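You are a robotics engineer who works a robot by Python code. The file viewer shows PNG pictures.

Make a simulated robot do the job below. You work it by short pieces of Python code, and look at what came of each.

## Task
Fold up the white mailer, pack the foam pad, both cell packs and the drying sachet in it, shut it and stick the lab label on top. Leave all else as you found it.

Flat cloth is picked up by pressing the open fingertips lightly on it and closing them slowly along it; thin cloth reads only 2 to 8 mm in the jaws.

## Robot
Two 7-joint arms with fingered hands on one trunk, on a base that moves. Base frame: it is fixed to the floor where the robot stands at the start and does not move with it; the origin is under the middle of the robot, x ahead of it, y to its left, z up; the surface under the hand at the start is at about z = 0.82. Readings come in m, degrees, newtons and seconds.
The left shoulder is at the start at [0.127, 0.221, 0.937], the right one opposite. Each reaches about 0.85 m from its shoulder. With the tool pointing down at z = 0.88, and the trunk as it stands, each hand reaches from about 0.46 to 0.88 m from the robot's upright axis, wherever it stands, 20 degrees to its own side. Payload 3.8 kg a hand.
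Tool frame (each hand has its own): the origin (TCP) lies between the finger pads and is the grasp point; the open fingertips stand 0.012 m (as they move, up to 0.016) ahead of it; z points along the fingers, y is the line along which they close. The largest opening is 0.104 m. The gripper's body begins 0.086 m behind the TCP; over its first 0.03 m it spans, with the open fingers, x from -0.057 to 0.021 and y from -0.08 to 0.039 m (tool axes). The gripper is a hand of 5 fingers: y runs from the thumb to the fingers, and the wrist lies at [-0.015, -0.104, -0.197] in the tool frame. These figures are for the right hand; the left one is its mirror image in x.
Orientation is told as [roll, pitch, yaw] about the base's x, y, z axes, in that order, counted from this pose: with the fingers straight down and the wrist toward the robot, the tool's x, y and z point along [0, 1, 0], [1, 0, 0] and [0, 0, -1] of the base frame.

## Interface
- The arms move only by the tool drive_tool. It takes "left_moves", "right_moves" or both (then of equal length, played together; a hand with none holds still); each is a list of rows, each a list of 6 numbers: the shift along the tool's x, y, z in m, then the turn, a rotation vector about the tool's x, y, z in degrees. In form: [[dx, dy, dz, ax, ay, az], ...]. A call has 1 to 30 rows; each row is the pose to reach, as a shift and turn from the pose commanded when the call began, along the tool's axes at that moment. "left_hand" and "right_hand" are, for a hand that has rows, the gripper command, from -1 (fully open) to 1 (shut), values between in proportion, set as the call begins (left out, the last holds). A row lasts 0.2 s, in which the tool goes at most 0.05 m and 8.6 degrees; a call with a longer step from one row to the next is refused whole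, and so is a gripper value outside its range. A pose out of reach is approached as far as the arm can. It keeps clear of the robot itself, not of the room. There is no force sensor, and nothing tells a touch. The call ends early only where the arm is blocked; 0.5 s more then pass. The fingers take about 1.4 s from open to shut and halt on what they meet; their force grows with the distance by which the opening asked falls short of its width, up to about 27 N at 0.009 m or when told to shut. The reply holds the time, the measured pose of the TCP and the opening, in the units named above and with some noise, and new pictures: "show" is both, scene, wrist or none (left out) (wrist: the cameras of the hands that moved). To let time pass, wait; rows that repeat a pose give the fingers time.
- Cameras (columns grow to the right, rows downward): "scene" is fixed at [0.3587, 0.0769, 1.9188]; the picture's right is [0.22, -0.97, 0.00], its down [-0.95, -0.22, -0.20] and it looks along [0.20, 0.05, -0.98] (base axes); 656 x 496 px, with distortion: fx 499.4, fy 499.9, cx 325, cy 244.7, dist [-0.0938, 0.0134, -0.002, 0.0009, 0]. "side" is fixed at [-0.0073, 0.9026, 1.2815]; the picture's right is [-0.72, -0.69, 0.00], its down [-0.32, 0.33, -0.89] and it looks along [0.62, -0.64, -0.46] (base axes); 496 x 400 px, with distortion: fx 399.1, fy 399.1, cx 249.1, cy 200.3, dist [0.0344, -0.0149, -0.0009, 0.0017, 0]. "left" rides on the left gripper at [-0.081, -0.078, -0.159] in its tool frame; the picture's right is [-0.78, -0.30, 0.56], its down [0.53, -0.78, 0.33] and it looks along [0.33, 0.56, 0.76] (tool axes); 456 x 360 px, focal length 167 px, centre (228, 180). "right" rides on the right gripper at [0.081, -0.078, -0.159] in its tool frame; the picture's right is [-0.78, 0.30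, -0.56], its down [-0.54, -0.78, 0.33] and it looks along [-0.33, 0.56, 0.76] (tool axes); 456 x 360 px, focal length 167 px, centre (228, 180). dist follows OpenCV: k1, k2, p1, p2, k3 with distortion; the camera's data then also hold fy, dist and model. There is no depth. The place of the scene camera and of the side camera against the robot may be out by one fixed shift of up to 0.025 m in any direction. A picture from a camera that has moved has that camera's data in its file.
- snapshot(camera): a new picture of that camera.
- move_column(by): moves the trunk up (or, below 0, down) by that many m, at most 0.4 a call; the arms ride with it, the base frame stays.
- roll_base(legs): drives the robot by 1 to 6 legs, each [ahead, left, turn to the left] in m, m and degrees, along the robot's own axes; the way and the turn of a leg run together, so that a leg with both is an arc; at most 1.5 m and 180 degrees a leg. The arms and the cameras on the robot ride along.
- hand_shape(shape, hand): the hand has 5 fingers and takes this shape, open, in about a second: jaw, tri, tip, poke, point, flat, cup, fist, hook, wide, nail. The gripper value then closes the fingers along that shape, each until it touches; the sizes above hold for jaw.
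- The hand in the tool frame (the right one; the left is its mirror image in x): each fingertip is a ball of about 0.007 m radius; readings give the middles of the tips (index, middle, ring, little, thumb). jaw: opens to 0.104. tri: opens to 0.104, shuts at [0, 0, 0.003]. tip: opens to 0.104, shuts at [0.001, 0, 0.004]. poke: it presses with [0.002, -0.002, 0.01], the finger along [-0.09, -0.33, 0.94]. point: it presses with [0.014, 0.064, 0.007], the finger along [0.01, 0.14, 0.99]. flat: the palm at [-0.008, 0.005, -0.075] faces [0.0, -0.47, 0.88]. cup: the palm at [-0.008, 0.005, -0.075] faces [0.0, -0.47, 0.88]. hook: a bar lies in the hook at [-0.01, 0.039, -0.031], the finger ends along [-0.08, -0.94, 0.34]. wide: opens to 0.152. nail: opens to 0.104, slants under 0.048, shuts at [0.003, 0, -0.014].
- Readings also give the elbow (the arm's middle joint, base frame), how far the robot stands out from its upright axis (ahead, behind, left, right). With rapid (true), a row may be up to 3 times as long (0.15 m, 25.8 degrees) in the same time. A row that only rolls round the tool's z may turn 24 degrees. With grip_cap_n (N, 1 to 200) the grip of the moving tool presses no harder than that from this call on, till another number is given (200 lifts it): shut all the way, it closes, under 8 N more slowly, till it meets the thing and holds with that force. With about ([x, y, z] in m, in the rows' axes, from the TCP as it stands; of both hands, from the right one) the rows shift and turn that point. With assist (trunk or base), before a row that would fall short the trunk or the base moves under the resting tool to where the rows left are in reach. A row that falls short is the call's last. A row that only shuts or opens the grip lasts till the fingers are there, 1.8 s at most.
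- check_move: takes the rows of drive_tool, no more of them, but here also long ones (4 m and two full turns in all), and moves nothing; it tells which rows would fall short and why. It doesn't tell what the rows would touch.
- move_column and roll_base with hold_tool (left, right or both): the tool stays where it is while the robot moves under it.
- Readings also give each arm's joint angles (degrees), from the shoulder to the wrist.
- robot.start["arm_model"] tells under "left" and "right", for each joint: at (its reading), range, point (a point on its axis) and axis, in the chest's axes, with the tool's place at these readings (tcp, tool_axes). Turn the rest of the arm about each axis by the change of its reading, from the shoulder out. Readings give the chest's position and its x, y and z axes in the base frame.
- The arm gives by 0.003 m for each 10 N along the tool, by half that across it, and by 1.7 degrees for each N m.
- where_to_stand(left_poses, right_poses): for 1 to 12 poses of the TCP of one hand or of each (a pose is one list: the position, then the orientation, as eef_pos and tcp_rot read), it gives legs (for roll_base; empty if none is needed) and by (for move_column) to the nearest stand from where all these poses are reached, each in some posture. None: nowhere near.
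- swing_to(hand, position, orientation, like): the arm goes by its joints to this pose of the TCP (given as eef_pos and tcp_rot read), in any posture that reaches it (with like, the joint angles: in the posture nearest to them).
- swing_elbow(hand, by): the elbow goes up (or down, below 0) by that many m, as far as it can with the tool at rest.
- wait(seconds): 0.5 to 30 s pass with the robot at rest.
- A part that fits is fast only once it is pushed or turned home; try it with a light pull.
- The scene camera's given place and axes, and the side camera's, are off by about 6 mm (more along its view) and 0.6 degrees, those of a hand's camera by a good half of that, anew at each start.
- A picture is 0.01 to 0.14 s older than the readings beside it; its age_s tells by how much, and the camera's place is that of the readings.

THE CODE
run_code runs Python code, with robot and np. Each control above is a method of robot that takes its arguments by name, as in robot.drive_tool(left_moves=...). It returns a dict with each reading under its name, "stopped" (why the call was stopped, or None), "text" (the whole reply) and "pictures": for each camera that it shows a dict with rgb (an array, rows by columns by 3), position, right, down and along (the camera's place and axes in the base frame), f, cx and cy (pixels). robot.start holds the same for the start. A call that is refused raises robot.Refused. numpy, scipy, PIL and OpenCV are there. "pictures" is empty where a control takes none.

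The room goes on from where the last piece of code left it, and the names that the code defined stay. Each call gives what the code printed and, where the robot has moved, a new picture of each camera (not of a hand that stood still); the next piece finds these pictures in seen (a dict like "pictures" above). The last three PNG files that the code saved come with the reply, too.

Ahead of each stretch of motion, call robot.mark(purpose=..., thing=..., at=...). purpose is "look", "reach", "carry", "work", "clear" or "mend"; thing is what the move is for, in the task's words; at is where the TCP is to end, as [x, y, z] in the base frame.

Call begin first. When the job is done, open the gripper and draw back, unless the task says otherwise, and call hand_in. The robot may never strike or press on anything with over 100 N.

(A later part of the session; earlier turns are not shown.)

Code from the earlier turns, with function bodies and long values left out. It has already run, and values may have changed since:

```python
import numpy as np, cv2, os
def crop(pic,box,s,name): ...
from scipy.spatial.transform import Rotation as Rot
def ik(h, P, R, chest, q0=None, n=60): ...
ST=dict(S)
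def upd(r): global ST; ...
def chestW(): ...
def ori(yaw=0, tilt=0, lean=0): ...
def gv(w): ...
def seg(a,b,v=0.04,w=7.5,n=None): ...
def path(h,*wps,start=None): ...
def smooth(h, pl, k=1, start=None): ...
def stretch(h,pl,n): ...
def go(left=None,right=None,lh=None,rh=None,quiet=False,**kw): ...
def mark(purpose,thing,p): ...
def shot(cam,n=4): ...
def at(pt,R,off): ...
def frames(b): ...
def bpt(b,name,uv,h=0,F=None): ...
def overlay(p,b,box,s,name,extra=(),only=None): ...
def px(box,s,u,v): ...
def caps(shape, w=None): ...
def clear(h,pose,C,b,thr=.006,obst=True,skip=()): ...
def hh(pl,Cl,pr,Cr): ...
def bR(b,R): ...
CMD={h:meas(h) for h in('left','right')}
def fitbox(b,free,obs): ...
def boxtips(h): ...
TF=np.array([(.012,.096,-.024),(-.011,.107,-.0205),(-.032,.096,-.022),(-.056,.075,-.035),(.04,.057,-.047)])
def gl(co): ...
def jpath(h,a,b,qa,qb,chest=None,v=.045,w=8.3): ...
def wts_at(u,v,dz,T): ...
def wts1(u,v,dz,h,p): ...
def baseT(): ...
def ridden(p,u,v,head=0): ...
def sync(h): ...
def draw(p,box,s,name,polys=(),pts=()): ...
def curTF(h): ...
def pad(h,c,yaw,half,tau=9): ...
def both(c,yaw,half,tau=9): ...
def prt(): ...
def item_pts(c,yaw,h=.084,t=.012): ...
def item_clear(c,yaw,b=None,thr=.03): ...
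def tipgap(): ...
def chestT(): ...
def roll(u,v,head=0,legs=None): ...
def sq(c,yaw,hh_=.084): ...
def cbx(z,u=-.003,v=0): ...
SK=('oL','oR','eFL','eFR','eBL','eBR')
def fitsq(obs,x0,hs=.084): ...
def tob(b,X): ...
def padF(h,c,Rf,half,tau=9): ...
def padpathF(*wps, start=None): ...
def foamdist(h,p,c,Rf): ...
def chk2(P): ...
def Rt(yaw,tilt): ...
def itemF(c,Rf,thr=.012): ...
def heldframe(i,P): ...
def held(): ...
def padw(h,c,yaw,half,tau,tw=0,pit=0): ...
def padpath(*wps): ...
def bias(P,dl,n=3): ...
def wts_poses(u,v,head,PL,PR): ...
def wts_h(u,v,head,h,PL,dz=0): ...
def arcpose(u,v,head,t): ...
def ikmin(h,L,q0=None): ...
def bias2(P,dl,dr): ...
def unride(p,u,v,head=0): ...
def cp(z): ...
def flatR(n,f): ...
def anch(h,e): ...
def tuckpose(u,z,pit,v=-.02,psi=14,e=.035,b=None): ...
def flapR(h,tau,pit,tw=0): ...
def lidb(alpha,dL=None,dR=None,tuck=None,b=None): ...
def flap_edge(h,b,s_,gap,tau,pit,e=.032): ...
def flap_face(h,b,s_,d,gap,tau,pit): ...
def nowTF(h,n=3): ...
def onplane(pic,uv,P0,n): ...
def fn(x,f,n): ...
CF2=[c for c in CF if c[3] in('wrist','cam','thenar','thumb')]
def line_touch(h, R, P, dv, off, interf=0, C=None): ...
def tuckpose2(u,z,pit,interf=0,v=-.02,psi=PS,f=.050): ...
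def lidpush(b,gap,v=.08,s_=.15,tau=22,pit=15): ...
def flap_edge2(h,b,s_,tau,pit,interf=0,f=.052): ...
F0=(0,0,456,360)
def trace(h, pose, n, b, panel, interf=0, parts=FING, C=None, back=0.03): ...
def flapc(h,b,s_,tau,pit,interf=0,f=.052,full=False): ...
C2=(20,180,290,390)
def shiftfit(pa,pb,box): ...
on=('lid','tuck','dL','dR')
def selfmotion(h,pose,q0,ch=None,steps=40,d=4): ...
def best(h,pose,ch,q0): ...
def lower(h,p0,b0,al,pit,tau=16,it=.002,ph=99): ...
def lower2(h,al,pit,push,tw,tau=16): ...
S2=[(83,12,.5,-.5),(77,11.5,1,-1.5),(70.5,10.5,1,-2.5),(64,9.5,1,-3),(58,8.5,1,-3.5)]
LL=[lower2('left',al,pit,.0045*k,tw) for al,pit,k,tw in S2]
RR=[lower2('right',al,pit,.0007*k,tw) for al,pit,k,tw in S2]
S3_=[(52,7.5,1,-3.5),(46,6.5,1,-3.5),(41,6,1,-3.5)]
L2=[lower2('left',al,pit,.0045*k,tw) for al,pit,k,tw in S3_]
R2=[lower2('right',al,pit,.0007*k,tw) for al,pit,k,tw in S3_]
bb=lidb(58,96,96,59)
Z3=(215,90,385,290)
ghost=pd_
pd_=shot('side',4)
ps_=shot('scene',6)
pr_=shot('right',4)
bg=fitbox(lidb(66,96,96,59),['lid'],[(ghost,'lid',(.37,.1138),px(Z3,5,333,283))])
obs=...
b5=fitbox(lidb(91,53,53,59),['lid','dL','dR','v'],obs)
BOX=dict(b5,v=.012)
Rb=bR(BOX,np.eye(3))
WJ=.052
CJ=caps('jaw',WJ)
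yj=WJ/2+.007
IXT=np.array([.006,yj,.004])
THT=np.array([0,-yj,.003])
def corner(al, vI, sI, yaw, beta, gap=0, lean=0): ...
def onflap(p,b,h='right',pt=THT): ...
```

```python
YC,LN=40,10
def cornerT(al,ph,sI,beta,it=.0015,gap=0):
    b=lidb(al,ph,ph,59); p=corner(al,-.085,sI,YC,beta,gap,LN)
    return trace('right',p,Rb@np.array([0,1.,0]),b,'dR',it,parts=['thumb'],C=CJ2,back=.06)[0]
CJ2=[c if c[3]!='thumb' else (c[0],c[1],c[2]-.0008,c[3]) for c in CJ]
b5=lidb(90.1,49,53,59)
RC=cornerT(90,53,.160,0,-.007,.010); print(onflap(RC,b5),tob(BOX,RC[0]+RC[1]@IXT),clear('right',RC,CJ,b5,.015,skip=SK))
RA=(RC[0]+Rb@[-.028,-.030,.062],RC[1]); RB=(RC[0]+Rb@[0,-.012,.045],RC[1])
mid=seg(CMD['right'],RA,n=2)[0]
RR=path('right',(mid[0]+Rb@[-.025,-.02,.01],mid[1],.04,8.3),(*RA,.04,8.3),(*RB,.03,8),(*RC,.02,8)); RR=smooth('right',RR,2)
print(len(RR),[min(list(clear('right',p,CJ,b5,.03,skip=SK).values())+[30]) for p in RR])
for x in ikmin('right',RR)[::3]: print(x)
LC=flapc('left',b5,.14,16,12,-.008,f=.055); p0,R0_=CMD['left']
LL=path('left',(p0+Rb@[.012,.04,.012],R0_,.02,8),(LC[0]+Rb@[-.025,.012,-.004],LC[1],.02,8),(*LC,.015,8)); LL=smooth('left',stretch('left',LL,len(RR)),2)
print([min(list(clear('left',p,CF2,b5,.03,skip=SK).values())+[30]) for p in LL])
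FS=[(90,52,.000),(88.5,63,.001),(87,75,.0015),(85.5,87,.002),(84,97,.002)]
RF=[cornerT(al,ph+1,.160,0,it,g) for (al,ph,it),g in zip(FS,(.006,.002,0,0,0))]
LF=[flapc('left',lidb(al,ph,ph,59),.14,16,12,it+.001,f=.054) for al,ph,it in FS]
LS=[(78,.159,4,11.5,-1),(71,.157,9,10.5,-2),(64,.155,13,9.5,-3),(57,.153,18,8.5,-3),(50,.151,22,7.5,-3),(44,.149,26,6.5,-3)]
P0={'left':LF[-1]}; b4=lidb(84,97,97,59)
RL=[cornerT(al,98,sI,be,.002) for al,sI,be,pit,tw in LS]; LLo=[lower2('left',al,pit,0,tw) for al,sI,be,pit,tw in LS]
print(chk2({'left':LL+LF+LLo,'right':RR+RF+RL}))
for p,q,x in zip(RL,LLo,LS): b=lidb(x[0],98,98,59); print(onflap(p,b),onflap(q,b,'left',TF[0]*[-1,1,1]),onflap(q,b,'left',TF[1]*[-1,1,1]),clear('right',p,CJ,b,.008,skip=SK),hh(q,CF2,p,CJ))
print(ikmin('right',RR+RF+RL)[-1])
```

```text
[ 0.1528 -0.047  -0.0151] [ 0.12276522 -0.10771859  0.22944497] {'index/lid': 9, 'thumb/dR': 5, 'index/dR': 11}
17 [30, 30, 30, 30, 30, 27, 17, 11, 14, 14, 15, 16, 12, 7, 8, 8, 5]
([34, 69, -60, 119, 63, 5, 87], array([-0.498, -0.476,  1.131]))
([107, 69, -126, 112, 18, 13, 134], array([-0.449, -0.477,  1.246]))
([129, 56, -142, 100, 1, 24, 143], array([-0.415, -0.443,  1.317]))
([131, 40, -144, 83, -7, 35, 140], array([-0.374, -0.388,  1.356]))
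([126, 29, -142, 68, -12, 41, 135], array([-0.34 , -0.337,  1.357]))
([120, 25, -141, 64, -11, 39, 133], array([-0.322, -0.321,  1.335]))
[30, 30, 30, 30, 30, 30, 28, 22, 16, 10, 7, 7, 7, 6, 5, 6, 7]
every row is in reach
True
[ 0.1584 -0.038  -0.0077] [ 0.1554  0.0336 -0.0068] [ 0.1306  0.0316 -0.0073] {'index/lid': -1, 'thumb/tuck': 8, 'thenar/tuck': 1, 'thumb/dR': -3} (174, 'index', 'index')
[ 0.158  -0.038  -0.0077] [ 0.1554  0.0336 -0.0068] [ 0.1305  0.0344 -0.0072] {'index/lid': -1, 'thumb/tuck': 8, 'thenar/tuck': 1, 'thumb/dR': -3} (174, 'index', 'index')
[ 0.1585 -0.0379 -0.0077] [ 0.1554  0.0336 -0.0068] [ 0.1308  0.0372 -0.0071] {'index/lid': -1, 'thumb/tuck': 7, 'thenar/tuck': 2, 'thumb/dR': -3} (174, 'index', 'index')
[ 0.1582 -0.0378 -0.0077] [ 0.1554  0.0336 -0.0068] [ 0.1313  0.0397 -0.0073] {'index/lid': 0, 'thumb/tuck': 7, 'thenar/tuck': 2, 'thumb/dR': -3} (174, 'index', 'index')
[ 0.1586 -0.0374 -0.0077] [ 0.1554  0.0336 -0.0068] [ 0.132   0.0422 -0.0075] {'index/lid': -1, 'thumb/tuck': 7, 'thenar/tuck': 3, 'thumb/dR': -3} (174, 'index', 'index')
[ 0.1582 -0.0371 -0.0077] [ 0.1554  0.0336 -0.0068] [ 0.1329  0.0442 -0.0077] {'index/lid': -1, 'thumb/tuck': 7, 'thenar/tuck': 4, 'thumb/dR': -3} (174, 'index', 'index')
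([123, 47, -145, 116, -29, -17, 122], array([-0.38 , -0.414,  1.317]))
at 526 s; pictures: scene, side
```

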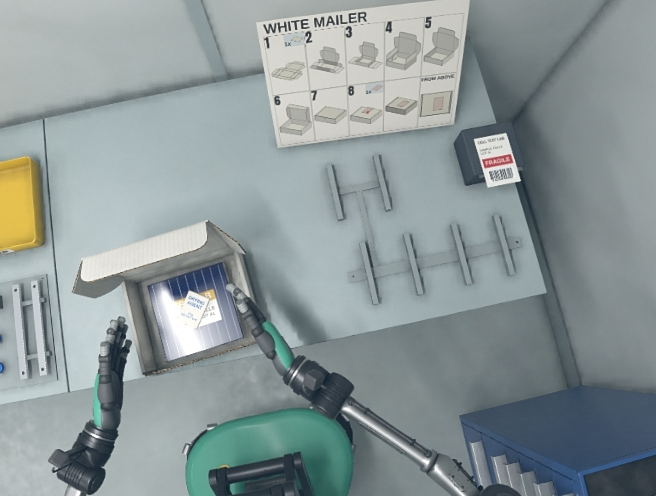

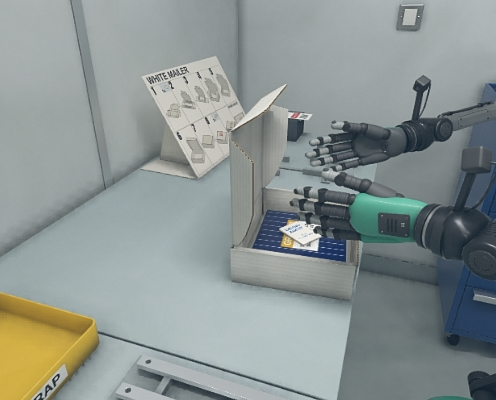

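```python
qn=ik('right',RA[0],RA[1],chestW(),[75,25,-50,85,50,-80,10],60); print(qn)
J1=jpath('right',CMD['right'],RA,ST['right_joint angles'],qn[0])
RR=J1+path('right',(*RB,.025,8),(*RC,.018,8),start=RA)
RR=RR[:len(J1)-3]+smooth('right',RR[len(J1)-3:],1,start=RR[len(J1)-4])
print(len(RR),[min(list(clear('right',p,CJ,b5,.04,skip=SK).values())+[40]) for p in RR])
for p,x in zip(RR,ikmin('right',RR)): print(tob(BOX,p[0]).round(3),x)
print(ikmin('right',RR+RF+RL)[-1])
```

```text
(array([ 75.22439676,  35.83368914, -47.71012712,  71.57120612,
        84.94876991, -74.4198842 , -16.88741768]), np.float64(3.992724926993205e-16), np.float64(40.580115797270196), array([-0.33175849, -0.36546225,  1.17421481]))
19 [40, 40, 40, 30, 16, 3, -7, -7, -7, -7, -4, 7, 13, 17, 13, 8, 9, 8, 5]
[-0.073 -0.07   0.192] ([11, 57, -33, 120, 60, -8, 79], array([-0.529, -0.448,  1.064]))
[-0.057 -0.075  0.195] ([16, 57, -34, 119, 58, -14, 77], array([-0.514, -0.447,  1.068]))
[-0.042 -0.081  0.199] ([22, 57, -36, 117, 58, -19, 74], array([-0.497, -0.448,  1.077]))
[-0.028 -0.088  0.203] ([29, 58, -40, 115, 61, -23, 68], array([-0.48 , -0.449,  1.089]))
[-0.014 -0.095  0.208] ([36, 58, -43, 113, 64, -28, 61], array([-0.463, -0.448,  1.099]))
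[-0.002 -0.102  0.213] ([42, 57, -45, 110, 68, -32, 53], array([-0.448, -0.445,  1.108]))
[ 0.009 -0.109  0.22 ] ([47, 55, -47, 107, 72, -37, 45], array([-0.433, -0.44 ,  1.115]))
[ 0.019 -0.117  0.227] ([52, 54, -48, 103, 75, -42, 37], array([-0.419, -0.434,  1.122]))
[ 0.029 -0.124  0.236] ([57, 52, -49, 99, 78, -47, 28], array([-0.404, -0.427,  1.13 ]))
[ 0.038 -0.132  0.245] ([61, 49, -50, 95, 81, -52, 20], array([-0.389, -0.419,  1.138]))
[ 0.047 -0.139  0.255] ([65, 47, -51, 90, 83, -57, 11], array([-0.375, -0.409,  1.147]))
[ 0.056 -0.147  0.266] ([69, 44, -51, 84, 85, -62, 2], array([-0.361, -0.398,  1.157]))
[ 0.065 -0.156  0.278] ([73, 41, -52, 78, 87, -67, -7], array([-0.347, -0.385,  1.169]))
[ 0.075 -0.159  0.286] ([77, 37, -52, 72, 88, -71, -15], array([-0.334, -0.371,  1.18 ]))
[ 0.087 -0.155  0.282] ([78, 34, -53, 67, 87, -71, -18], array([-0.325, -0.357,  1.183]))
[ 0.098 -0.147  0.272] ([78, 32, -54, 64, 87, -70, -19], array([-0.319, -0.346,  1.182]))
[ 0.101 -0.142  0.259] ([77, 31, -54, 63, 86, -69, -20], array([-0.318, -0.342,  1.177]))
[ 0.101 -0.138  0.244] ([76, 31, -54, 64, 86, -67, -20], array([-0.319, -0.341,  1.17 ]))
[ 0.101 -0.134  0.229] ([74, 31, -55, 64, 86, -66, -20], array([-0.32 , -0.34 ,  1.164]))
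([46, 57, -56, 116, 50, -31, 7], array([-0.441, -0.445,  1.114]))
at 526 s; pictures: none, as the robot has not moved
```

```python
n=len(J1); J2=[(p[0]+Rb@np.array([-.03,-.012,.026])*np.sin(np.pi*(i+1)/n),p[1]) for i,p in enumerate(J1)]
RR=J2+path('right',(*RB,.025,8),(*RC,.018,8),start=RA)
RR=RR[:n-3]+smooth('right',RR[n-3:],1,start=RR[n-4])
print(len(RR),[min(list(clear('right',p,CJ,b5,.04,skip=SK).values())+[40]) for p in RR])
print([x[0] for x in ikmin('right',RR)[::3]])
p0,R0_=CMD['left']
LL=path('left',(p0+Rb@[.008,.044,.012],R0_,.02,8),(LC[0]+Rb@[-.025,.015,-.004],LC[1],.02,8),(*LC,.015,8)); LL=smooth('left',stretch('left',LL,len(RR)),2)
print(chk2({'left':LL+LF+LLo,'right':RR+RF+RL}))
mark('mend','white mailer lid and right dust flap',RC[0])
upd(robot.hand_shape(shape='jaw',hand='right'))
go(left=LL,right=RR,rh=gv(WJ)); print(ST['right_fingertips'])
pd_=shot('side',4); pl_=shot('left',4); ps_=shot('scene',4); pr_=shot('right',4)
overlay(ps_,b5,C2,4,'a.png',only=on); overlay(pr_,b5,F0,2.2,'b.png',only=on); overlay(pl_,b5,F0,2.2,'c.png',only=on); print(boxtips('right'),boxtips('left'))
```

```text
19 [40, 40, 40, 40, 40, 33, 24, 17, 11, 11, 12, 13, 16, 18, 13, 8, 9, 8, 5]
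[[8, 58, -30, 122, 60, -9, 80], [24, 63, -34, 121, 62, -24, 70], [43, 61, -40, 114, 74, -40, 47], [58, 52, -44, 101, 81, -56, 21], [71, 41, -48, 80, 85, -70, -7], [77, 31, -51, 64, 84, -72, -20], [73, 30, -52, 64, 83, -67, -20]]
every row is in reach
True
t 531.0
left at [-0.0903  0.1251  1.0526] off mm [ 0.3 -0.2 -0.6] deg [-0.2 -0.   0.2] w 0.0962 q [4.9, 45.2, -15.0, 121.2, -132.3, 24.2, -87.5] elb [-0.54  0.43  1.02]
   tips tool [-0.0117, 0.0965, -0.025] [-0.0415, 0.057, -0.0466] W [[-0.0072, 0.1813, 1.0492], [-0.0446, 0.187, 1.0876]]
right at [ 0.0409 -0.1112  1.0516] off mm [-0.3 -0.1  1.2] deg [-0.1  0.1  0.2] w 0.0525 q [73.3, 29.7, -51.9, 63.9, 83.4, -67.3, -20.6] elb [-0.32 -0.34  1.16]
   tips tool [0.0064, 0.0325, 0.0044] [0.0004, -0.0337, 0.0032] W [[0.0589, -0.0831, 1.0517], [0.0171, -0.1343, 1.0448]]
[[0.0064, 0.0325, 0.0044], [-0.0109, 0.033, 0.0042], [-0.0278, 0.034, 0.0003], [-0.0418, 0.0354, -0.0122], [0.0004, -0.0337, 0.0032]]
[[ 0.1217 -0.1077  0.2302]
 [ 0.1332 -0.1204  0.2281]
 [ 0.1449 -0.1332  0.2298]
 [ 0.1551 -0.145   0.2404]
 [ 0.075  -0.1545  0.2233]] [[0.0822 0.1619 0.2277]
 [0.0869 0.1543 0.2029]
 [0.0749 0.1641 0.1837]
 [0.046  0.1707 0.1674]
 [0.0455 0.1713 0.2661]]
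at 531 s; pictures: scene, right, left, side, a.png, b.png, c.png
```

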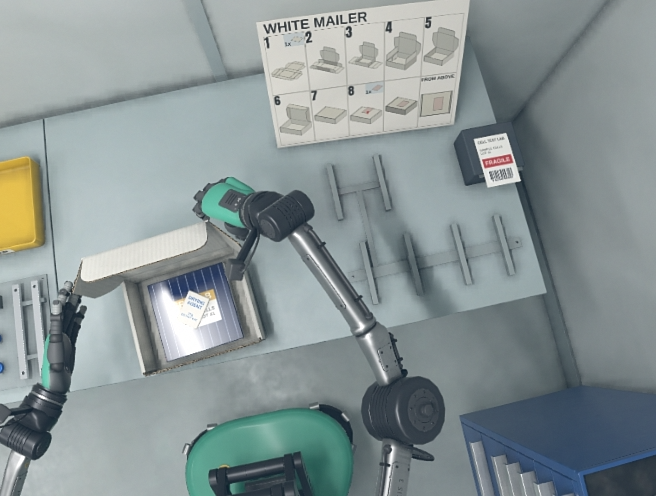

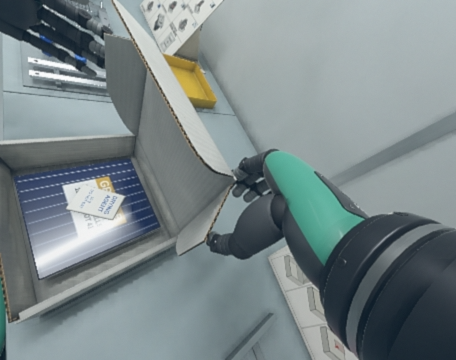

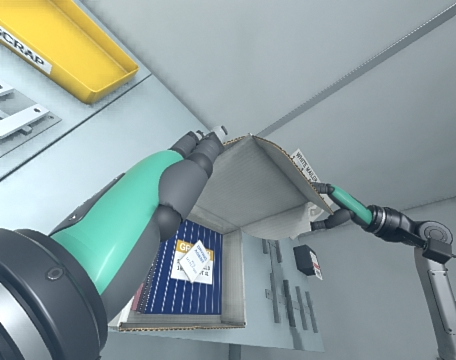

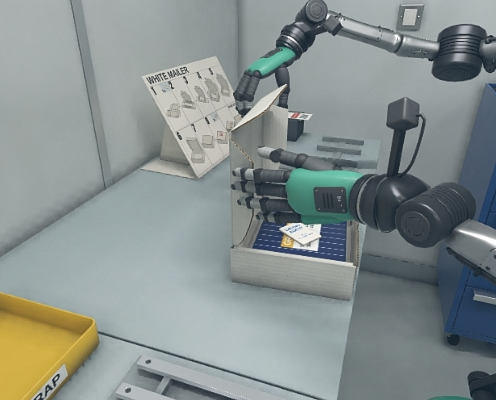

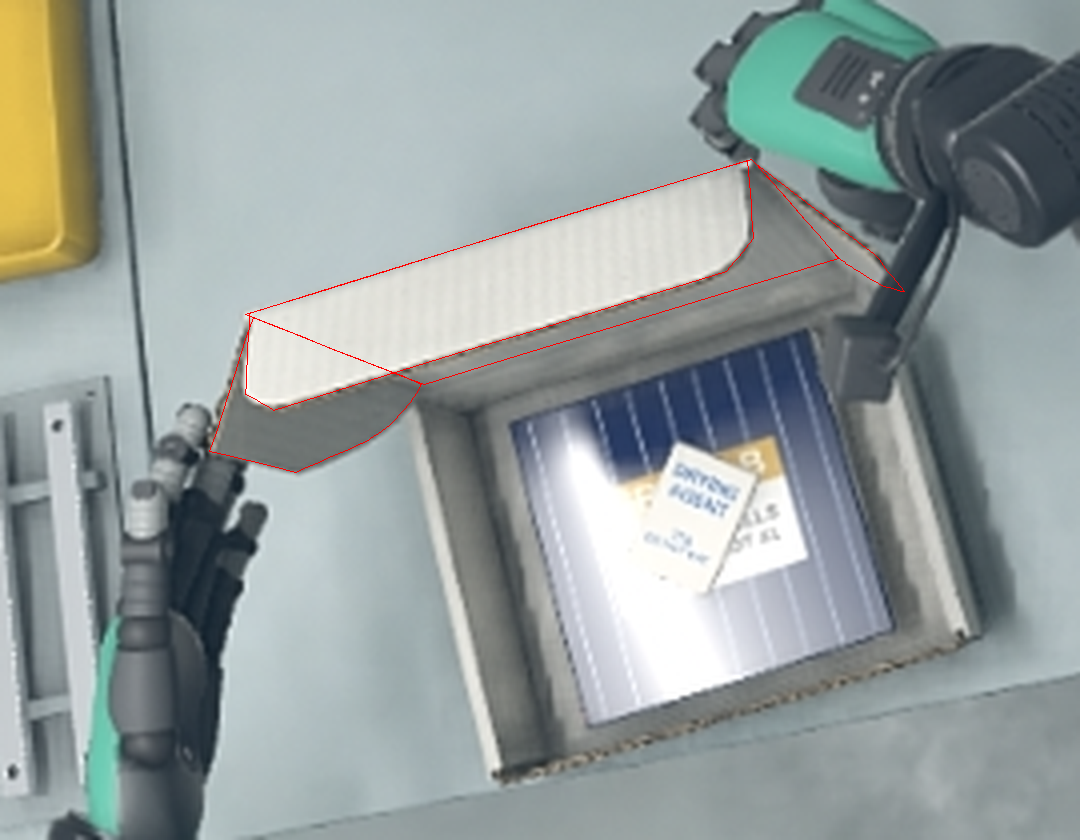

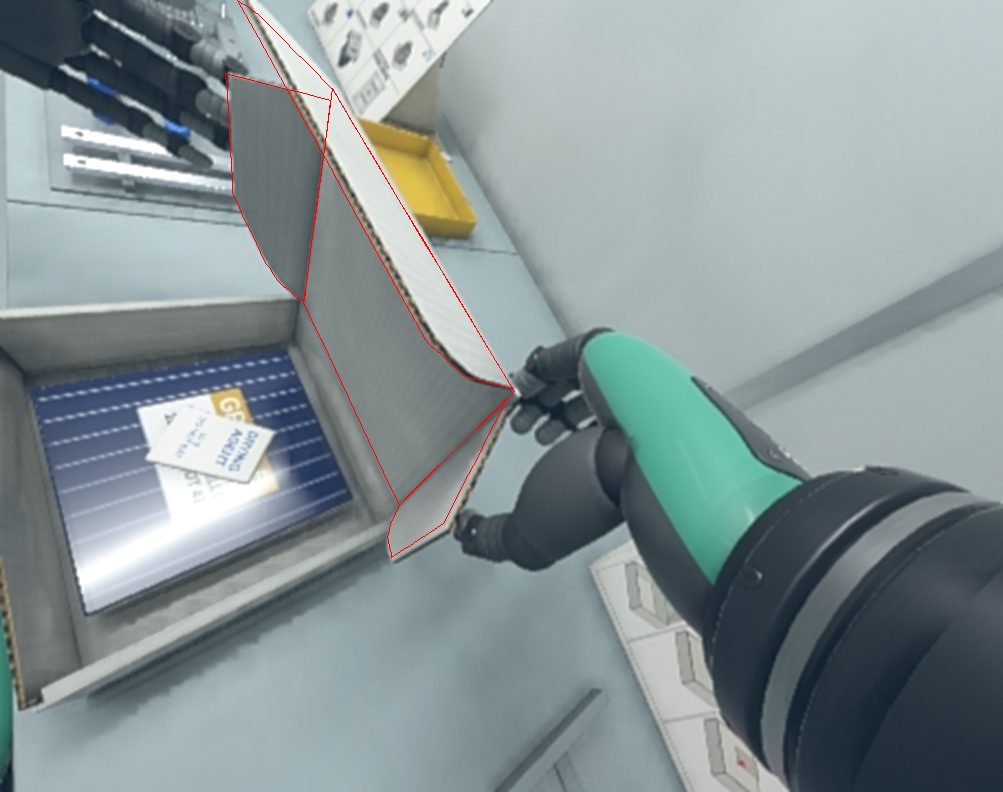

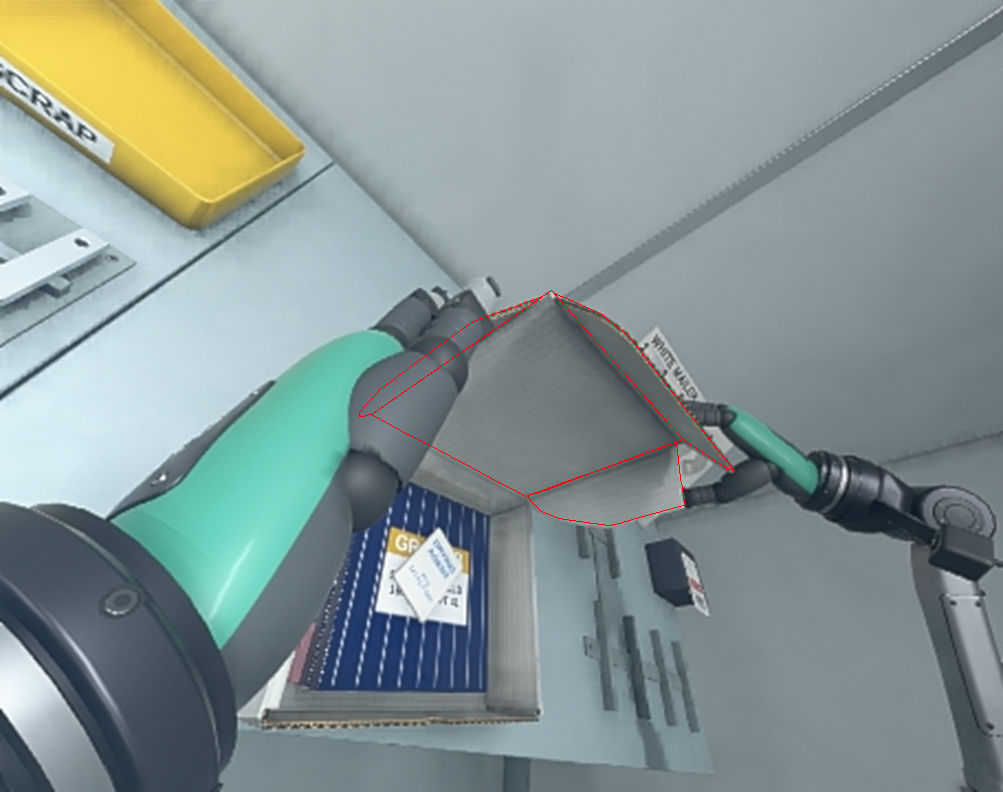

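```python
mark('work','white mailer dust flaps and lid',RL[-1][0])
go(left=LF+LLo[:2],right=RF+RL[:2]); print(boxtips('right')[[0,4]],boxtips('left')[:3])
pd_=shot('side',3); pl_=shot('left',3); ps_=shot('scene',3); pr_=shot('right',3)
bb=lidb(71,97,97,59)
overlay(ps_,bb,C2,4,'a.png',only=on); overlay(pr_,bb,(0,0,330,360),3,'b.png',only=on); overlay(pd_,bb,(215,70,385,310),4.5,'c.png',only=on)
```

```text
t 532.8
left at [-0.1463  0.0765  1.0303] off mm [-0.9  1.1 -0.8] deg [0.1 0.1 0.6] w 0.0 q [-7.4, 33.9, -15.0, 129.1, -148.8, 24.3, -85.4] elb [-0.59  0.39  0.98]
   tips tool [-0.0119, 0.0962, -0.0236] [-0.0415, 0.057, -0.0466] W [[-0.0636, 0.1323, 1.0266], [-0.1021, 0.1402, 1.064]]
right at [-0.0248 -0.0788  1.0388] off mm [-1.3  0.6  0.5] deg [-0.1 -0.4  0.3] w 0.0529 q [61.4, 41.9, -51.7, 94.9, 73.1, -56.1, -5.7] elb [-0.37 -0.39  1.12]
   tips tool [0.0064, 0.0334, 0.0048] [0.0004, -0.0337, 0.0032] W [[-0.0065, -0.0499, 1.0421], [-0.0471, -0.1017, 1.0278]]
[[ 0.0599 -0.0682  0.2206]
 [ 0.0143 -0.1157  0.2063]] [[0.0212 0.1188 0.2051]
 [0.0274 0.1203 0.1808]
 [0.0144 0.1207 0.1621]]
at 533 s; pictures: scene, right, left, side, a.png, b.png, c.png
```

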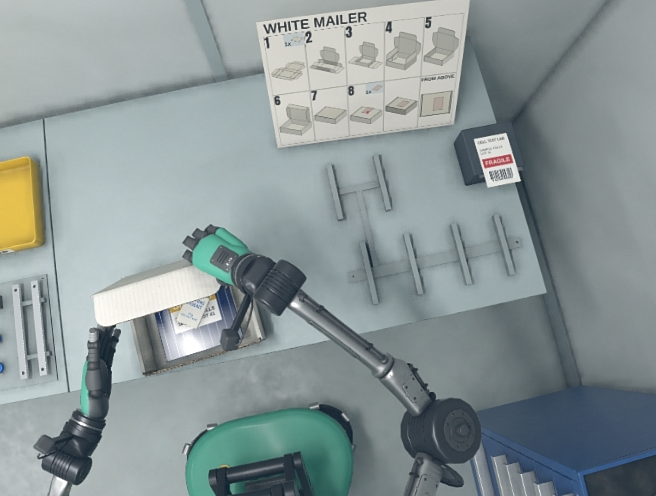

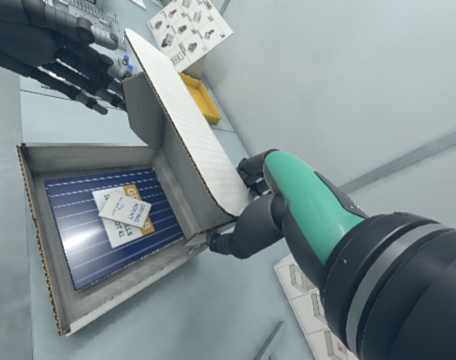

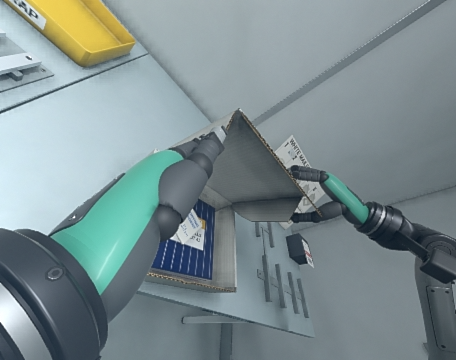

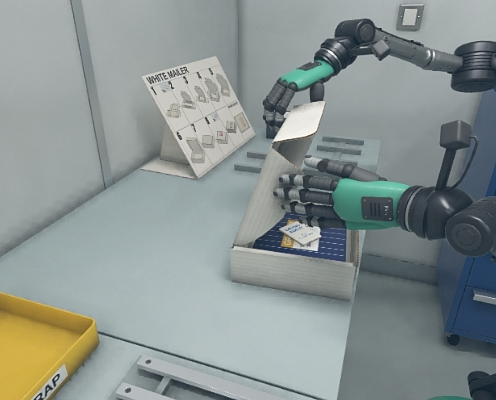

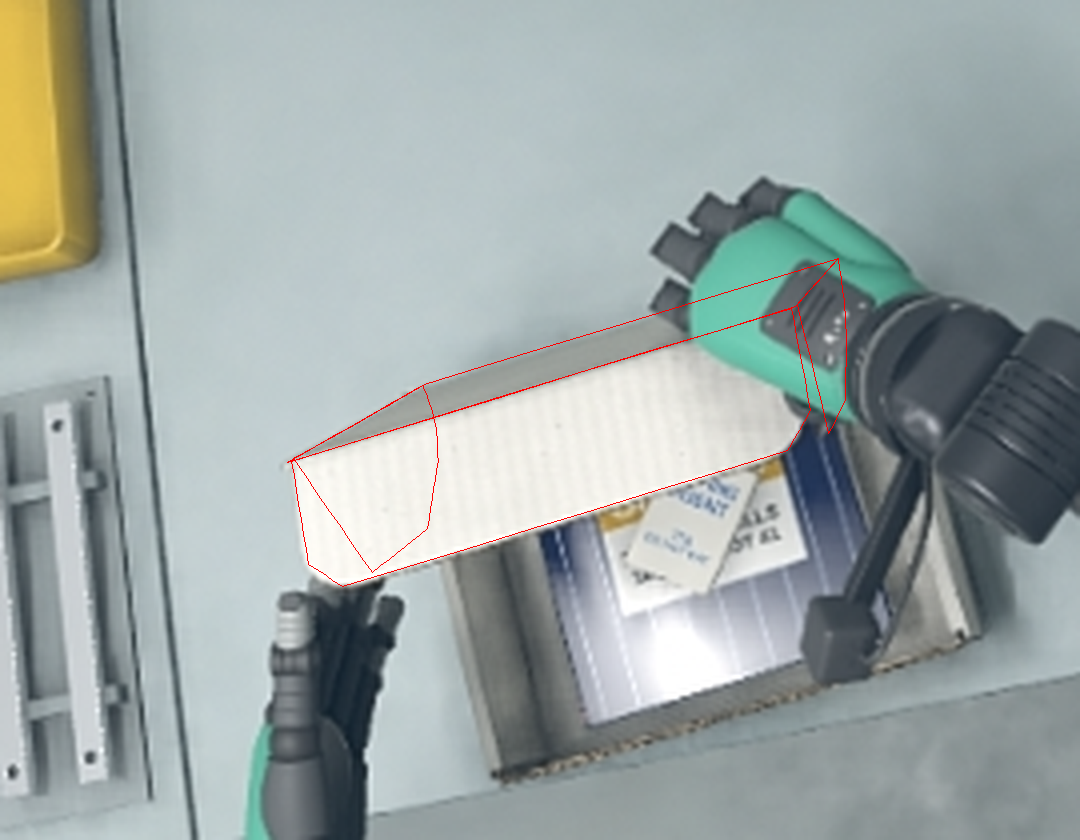

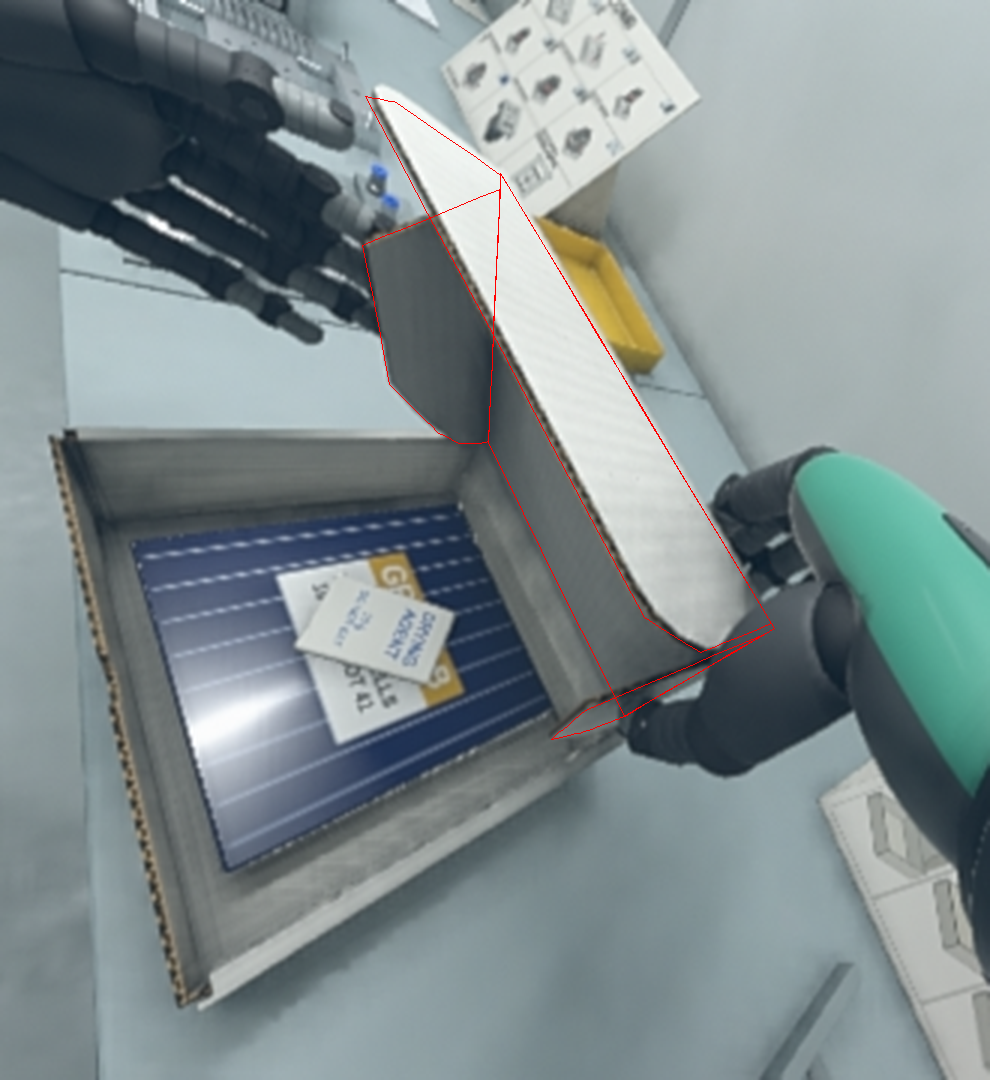

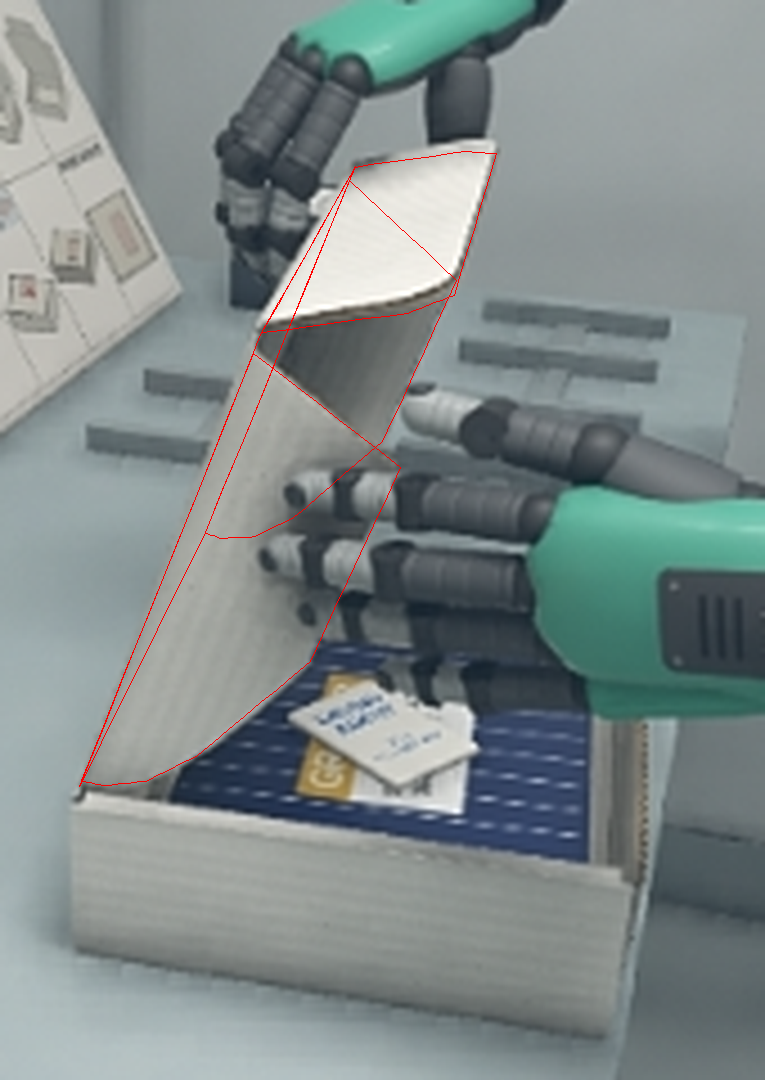

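```python
LS=[(66,.156,12,10,-2.5),(61,.154,15,9,-3),(55,.152,19,8,-3)]
RL=[cornerT(al,98,sI,be,.002) for al,sI,be,pit,tw in LS]; LLo=[lower2('left',al,pit,.002,tw) for al,sI,be,pit,tw in LS]
print(chk2({'left':LLo,'right':RL}))
go(left=LLo,right=RL); print(boxtips('right')[[0,4]],boxtips('left')[:3])
pd_=shot('side',3); pl_=shot('left',3); ps_=shot('scene',3); pr_=shot('right',3)
bb=lidb(55,97,97,59)
overlay(ps_,bb,C2,4,'a.png',only=on+('F','oL')); overlay(pr_,bb,(0,0,330,360),3,'b.png',only=on); overlay(pd_,bb,(215,70,385,310),4.5,'c.png',only=on)
```

```text
every row is in reach
True
t 534.5
left at [-0.1803  0.0702  0.9997] off mm [-1.1  0.3 -1.3] deg [0.4 0.  0.3] w 0.0 q [-17.2, 30.6, -14.4, 129.1, -144.9, 15.5, -97.3] elb [-0.64  0.37  0.98]
   tips tool [-0.0124, 0.0973, -0.0268] [-0.0415, 0.057, -0.0466] W [[-0.0974, 0.1292, 0.9988], [-0.1374, 0.1345, 1.034]]
right at [-0.0593 -0.0825  1.0134] off mm [0.1 0.4 0.6] deg [-0.1 -0.4  0. ] w 0.0521 q [50.5, 51.1, -51.0, 109.6, 62.0, -43.1, -0.4] elb [-0.42 -0.42  1.11]
   tips tool [0.0057, 0.0334, 0.0044] [0.0004, -0.0344, 0.003] W [[-0.0414, -0.0544, 1.0208], [-0.0799, -0.1057, 0.9982]]
[[ 0.0248 -0.0692  0.1993]
 [-0.0187 -0.1164  0.1767]] [[-0.0127  0.119   0.1773]
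 [-0.0038  0.1184  0.1534]
 [-0.0182  0.1165  0.1335]]
at 535 s; pictures: scene, right, left, side, a.png, b.png, c.png
```

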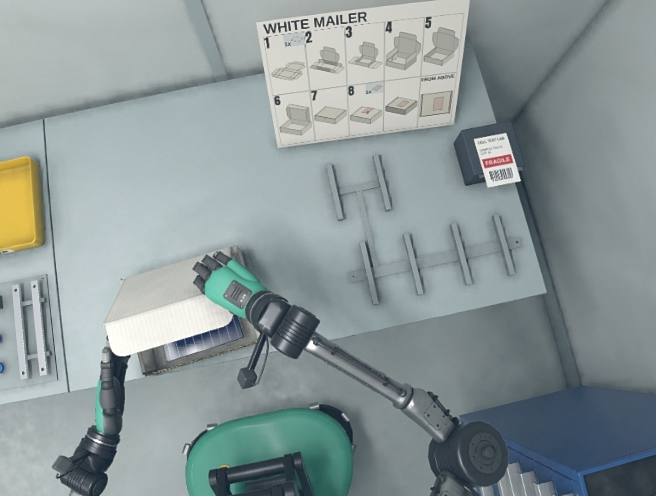

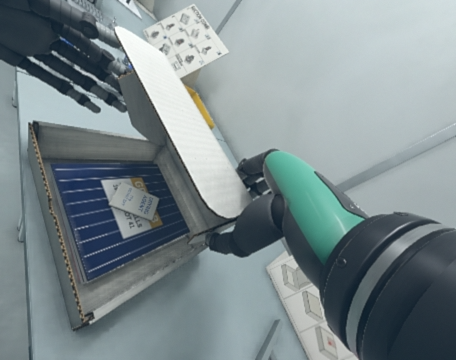

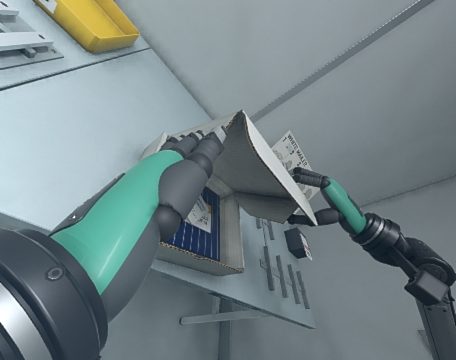

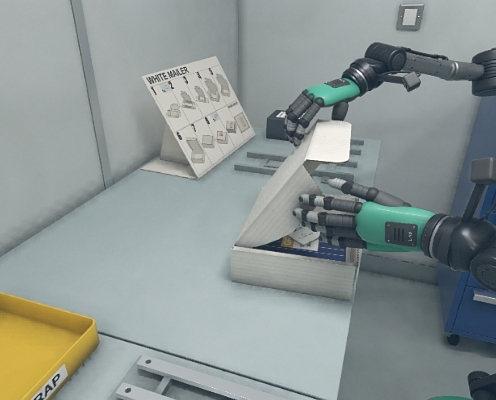

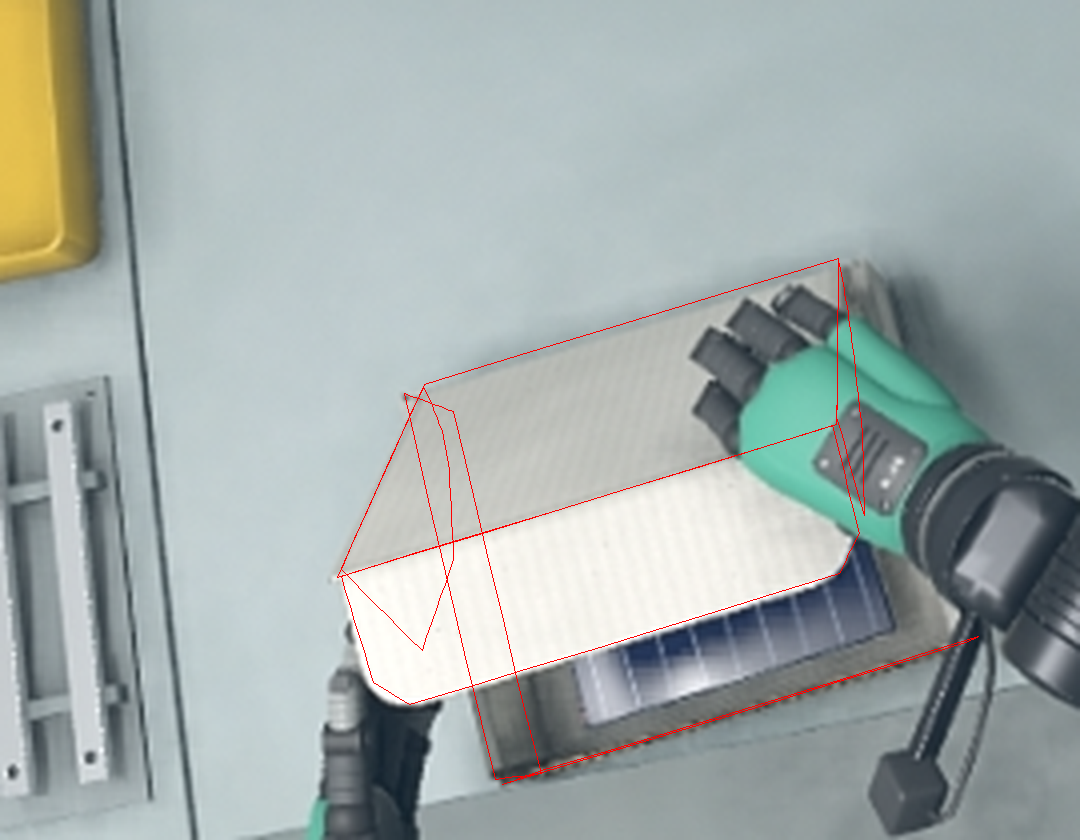

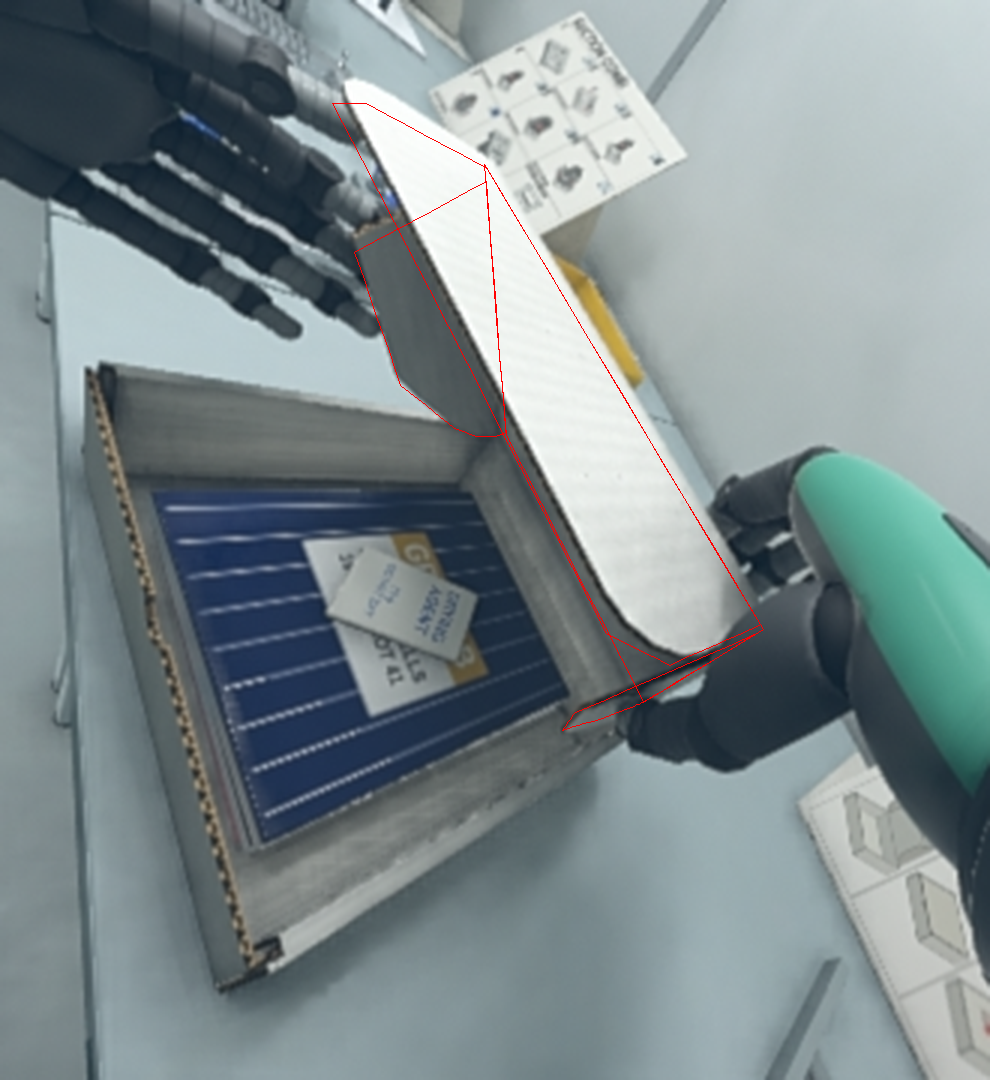

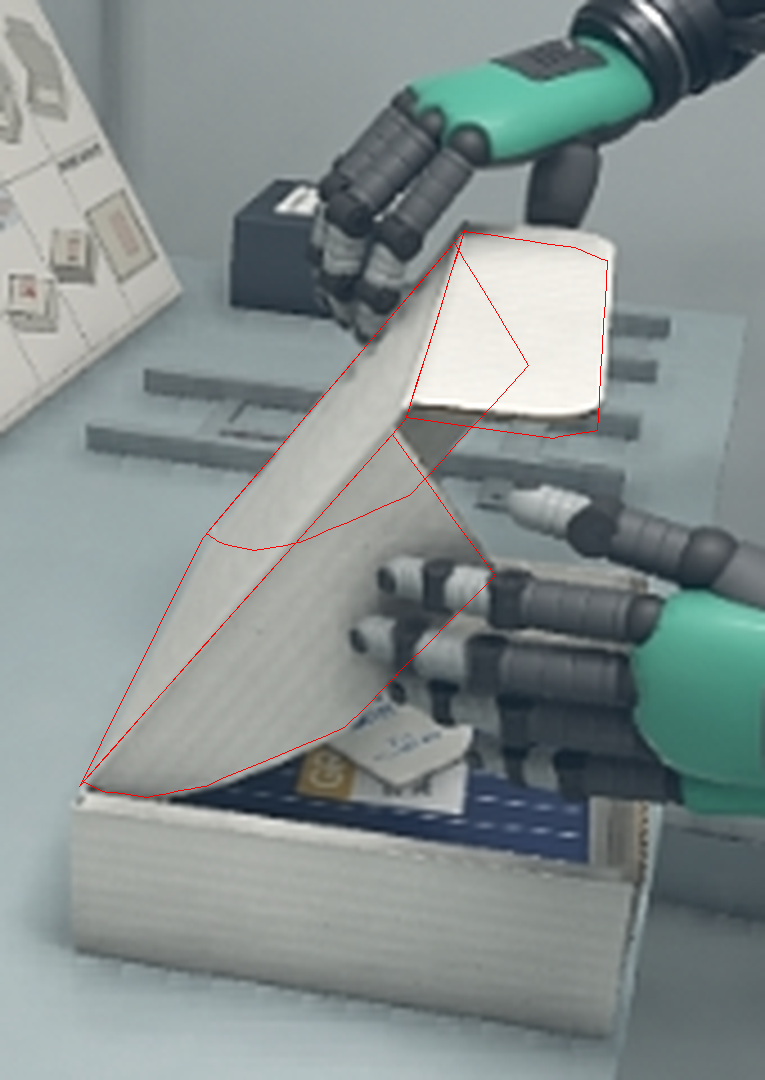

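```python
LS=[(50,.150,19,7.5,-3),(45,.147,18,7,-3),(41,.145,17,7,-3)]
RL=[cornerT(al,97,sI,be,.002) for al,sI,be,pit,tw in LS]; LLo=[lower2('left',al,pit,.002,tw) for al,sI,be,pit,tw in LS]
LLo=[(p[0]+[0,0,.002*(i+1)],p[1]) for i,p in enumerate(LLo)]
b=lidb(41,97,97,55); print(onflap(RL[-1],b),clear('right',RL[-1],CJ,b,.008,skip=SK),clear('left',LLo[-1],CF2,b,.015))
print(chk2({'left':LLo,'right':RL}))
go(left=LLo,right=RL); print(boxtips('right')[[0,4]],boxtips('left')[:3])
pd_=shot('side',3); pl_=shot('left',3); ps_=shot('scene',3); pr_=shot('right',3)
bb=lidb(41,97,97,55)
overlay(ps_,bb,C2,4,'a.png',only=on+('F','oL')); crop(pr_,(0,0,330,360),3,'b.png'); crop(pd_,(215,110,385,310),5.5,'c.png')
```

```text
[ 0.1637 -0.0342 -0.0077] {'middle/lid': 8, 'index/lid': -1, 'thumb/tuck': 7, 'thumb/dR': -3} {'thumb/tuck': 8, 'little/eFL': 14, 'ring/dL': -1, 'middle/dL': -4, 'index/dL': -5, 'little/oL': 12, 'little/sL': 10, 'little/iL': 11}
every row is in reach
True
t 535.9
left at [-0.2008  0.069   0.9739] off mm [ 0.8  1.3 -0.4] deg [-0.   0.3  0.5] w 0.0959 q [-22.4, 30.7, -15.7, 127.6, -140.3, 8.4, -105.3] elb [-0.66  0.37  1.  ]
   tips tool [-0.0111, 0.0951, -0.0248] [-0.0415, 0.057, -0.0466] W [[-0.1197, 0.1256, 0.9723], [-0.1586, 0.1338, 1.008]]
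right at [-0.0835 -0.0851  0.9858] off mm [-0.4  1.3  0.1] deg [ 0.4 -0.3 -0. ] w 0.0529 q [46.2, 53.9, -51.4, 112.7, 60.7, -40.7, 1.3] elb [-0.43 -0.43  1.11]
   tips tool [0.0065, 0.0334, 0.004] [-0.0009, -0.0343, 0.0035] W [[-0.066, -0.0566, 0.993], [-0.1036, -0.1089, 0.9709]]
[[ 1.000e-04 -6.890e-02  1.715e-01]
 [-4.250e-02 -1.173e-01  1.494e-01]] [[-0.0353  0.1177  0.1508]
 [-0.0251  0.1159  0.1272]
 [-0.0381  0.1169  0.1061]]
at 536 s; pictures: scene, right, left, side, a.png, b.png, c.png
```

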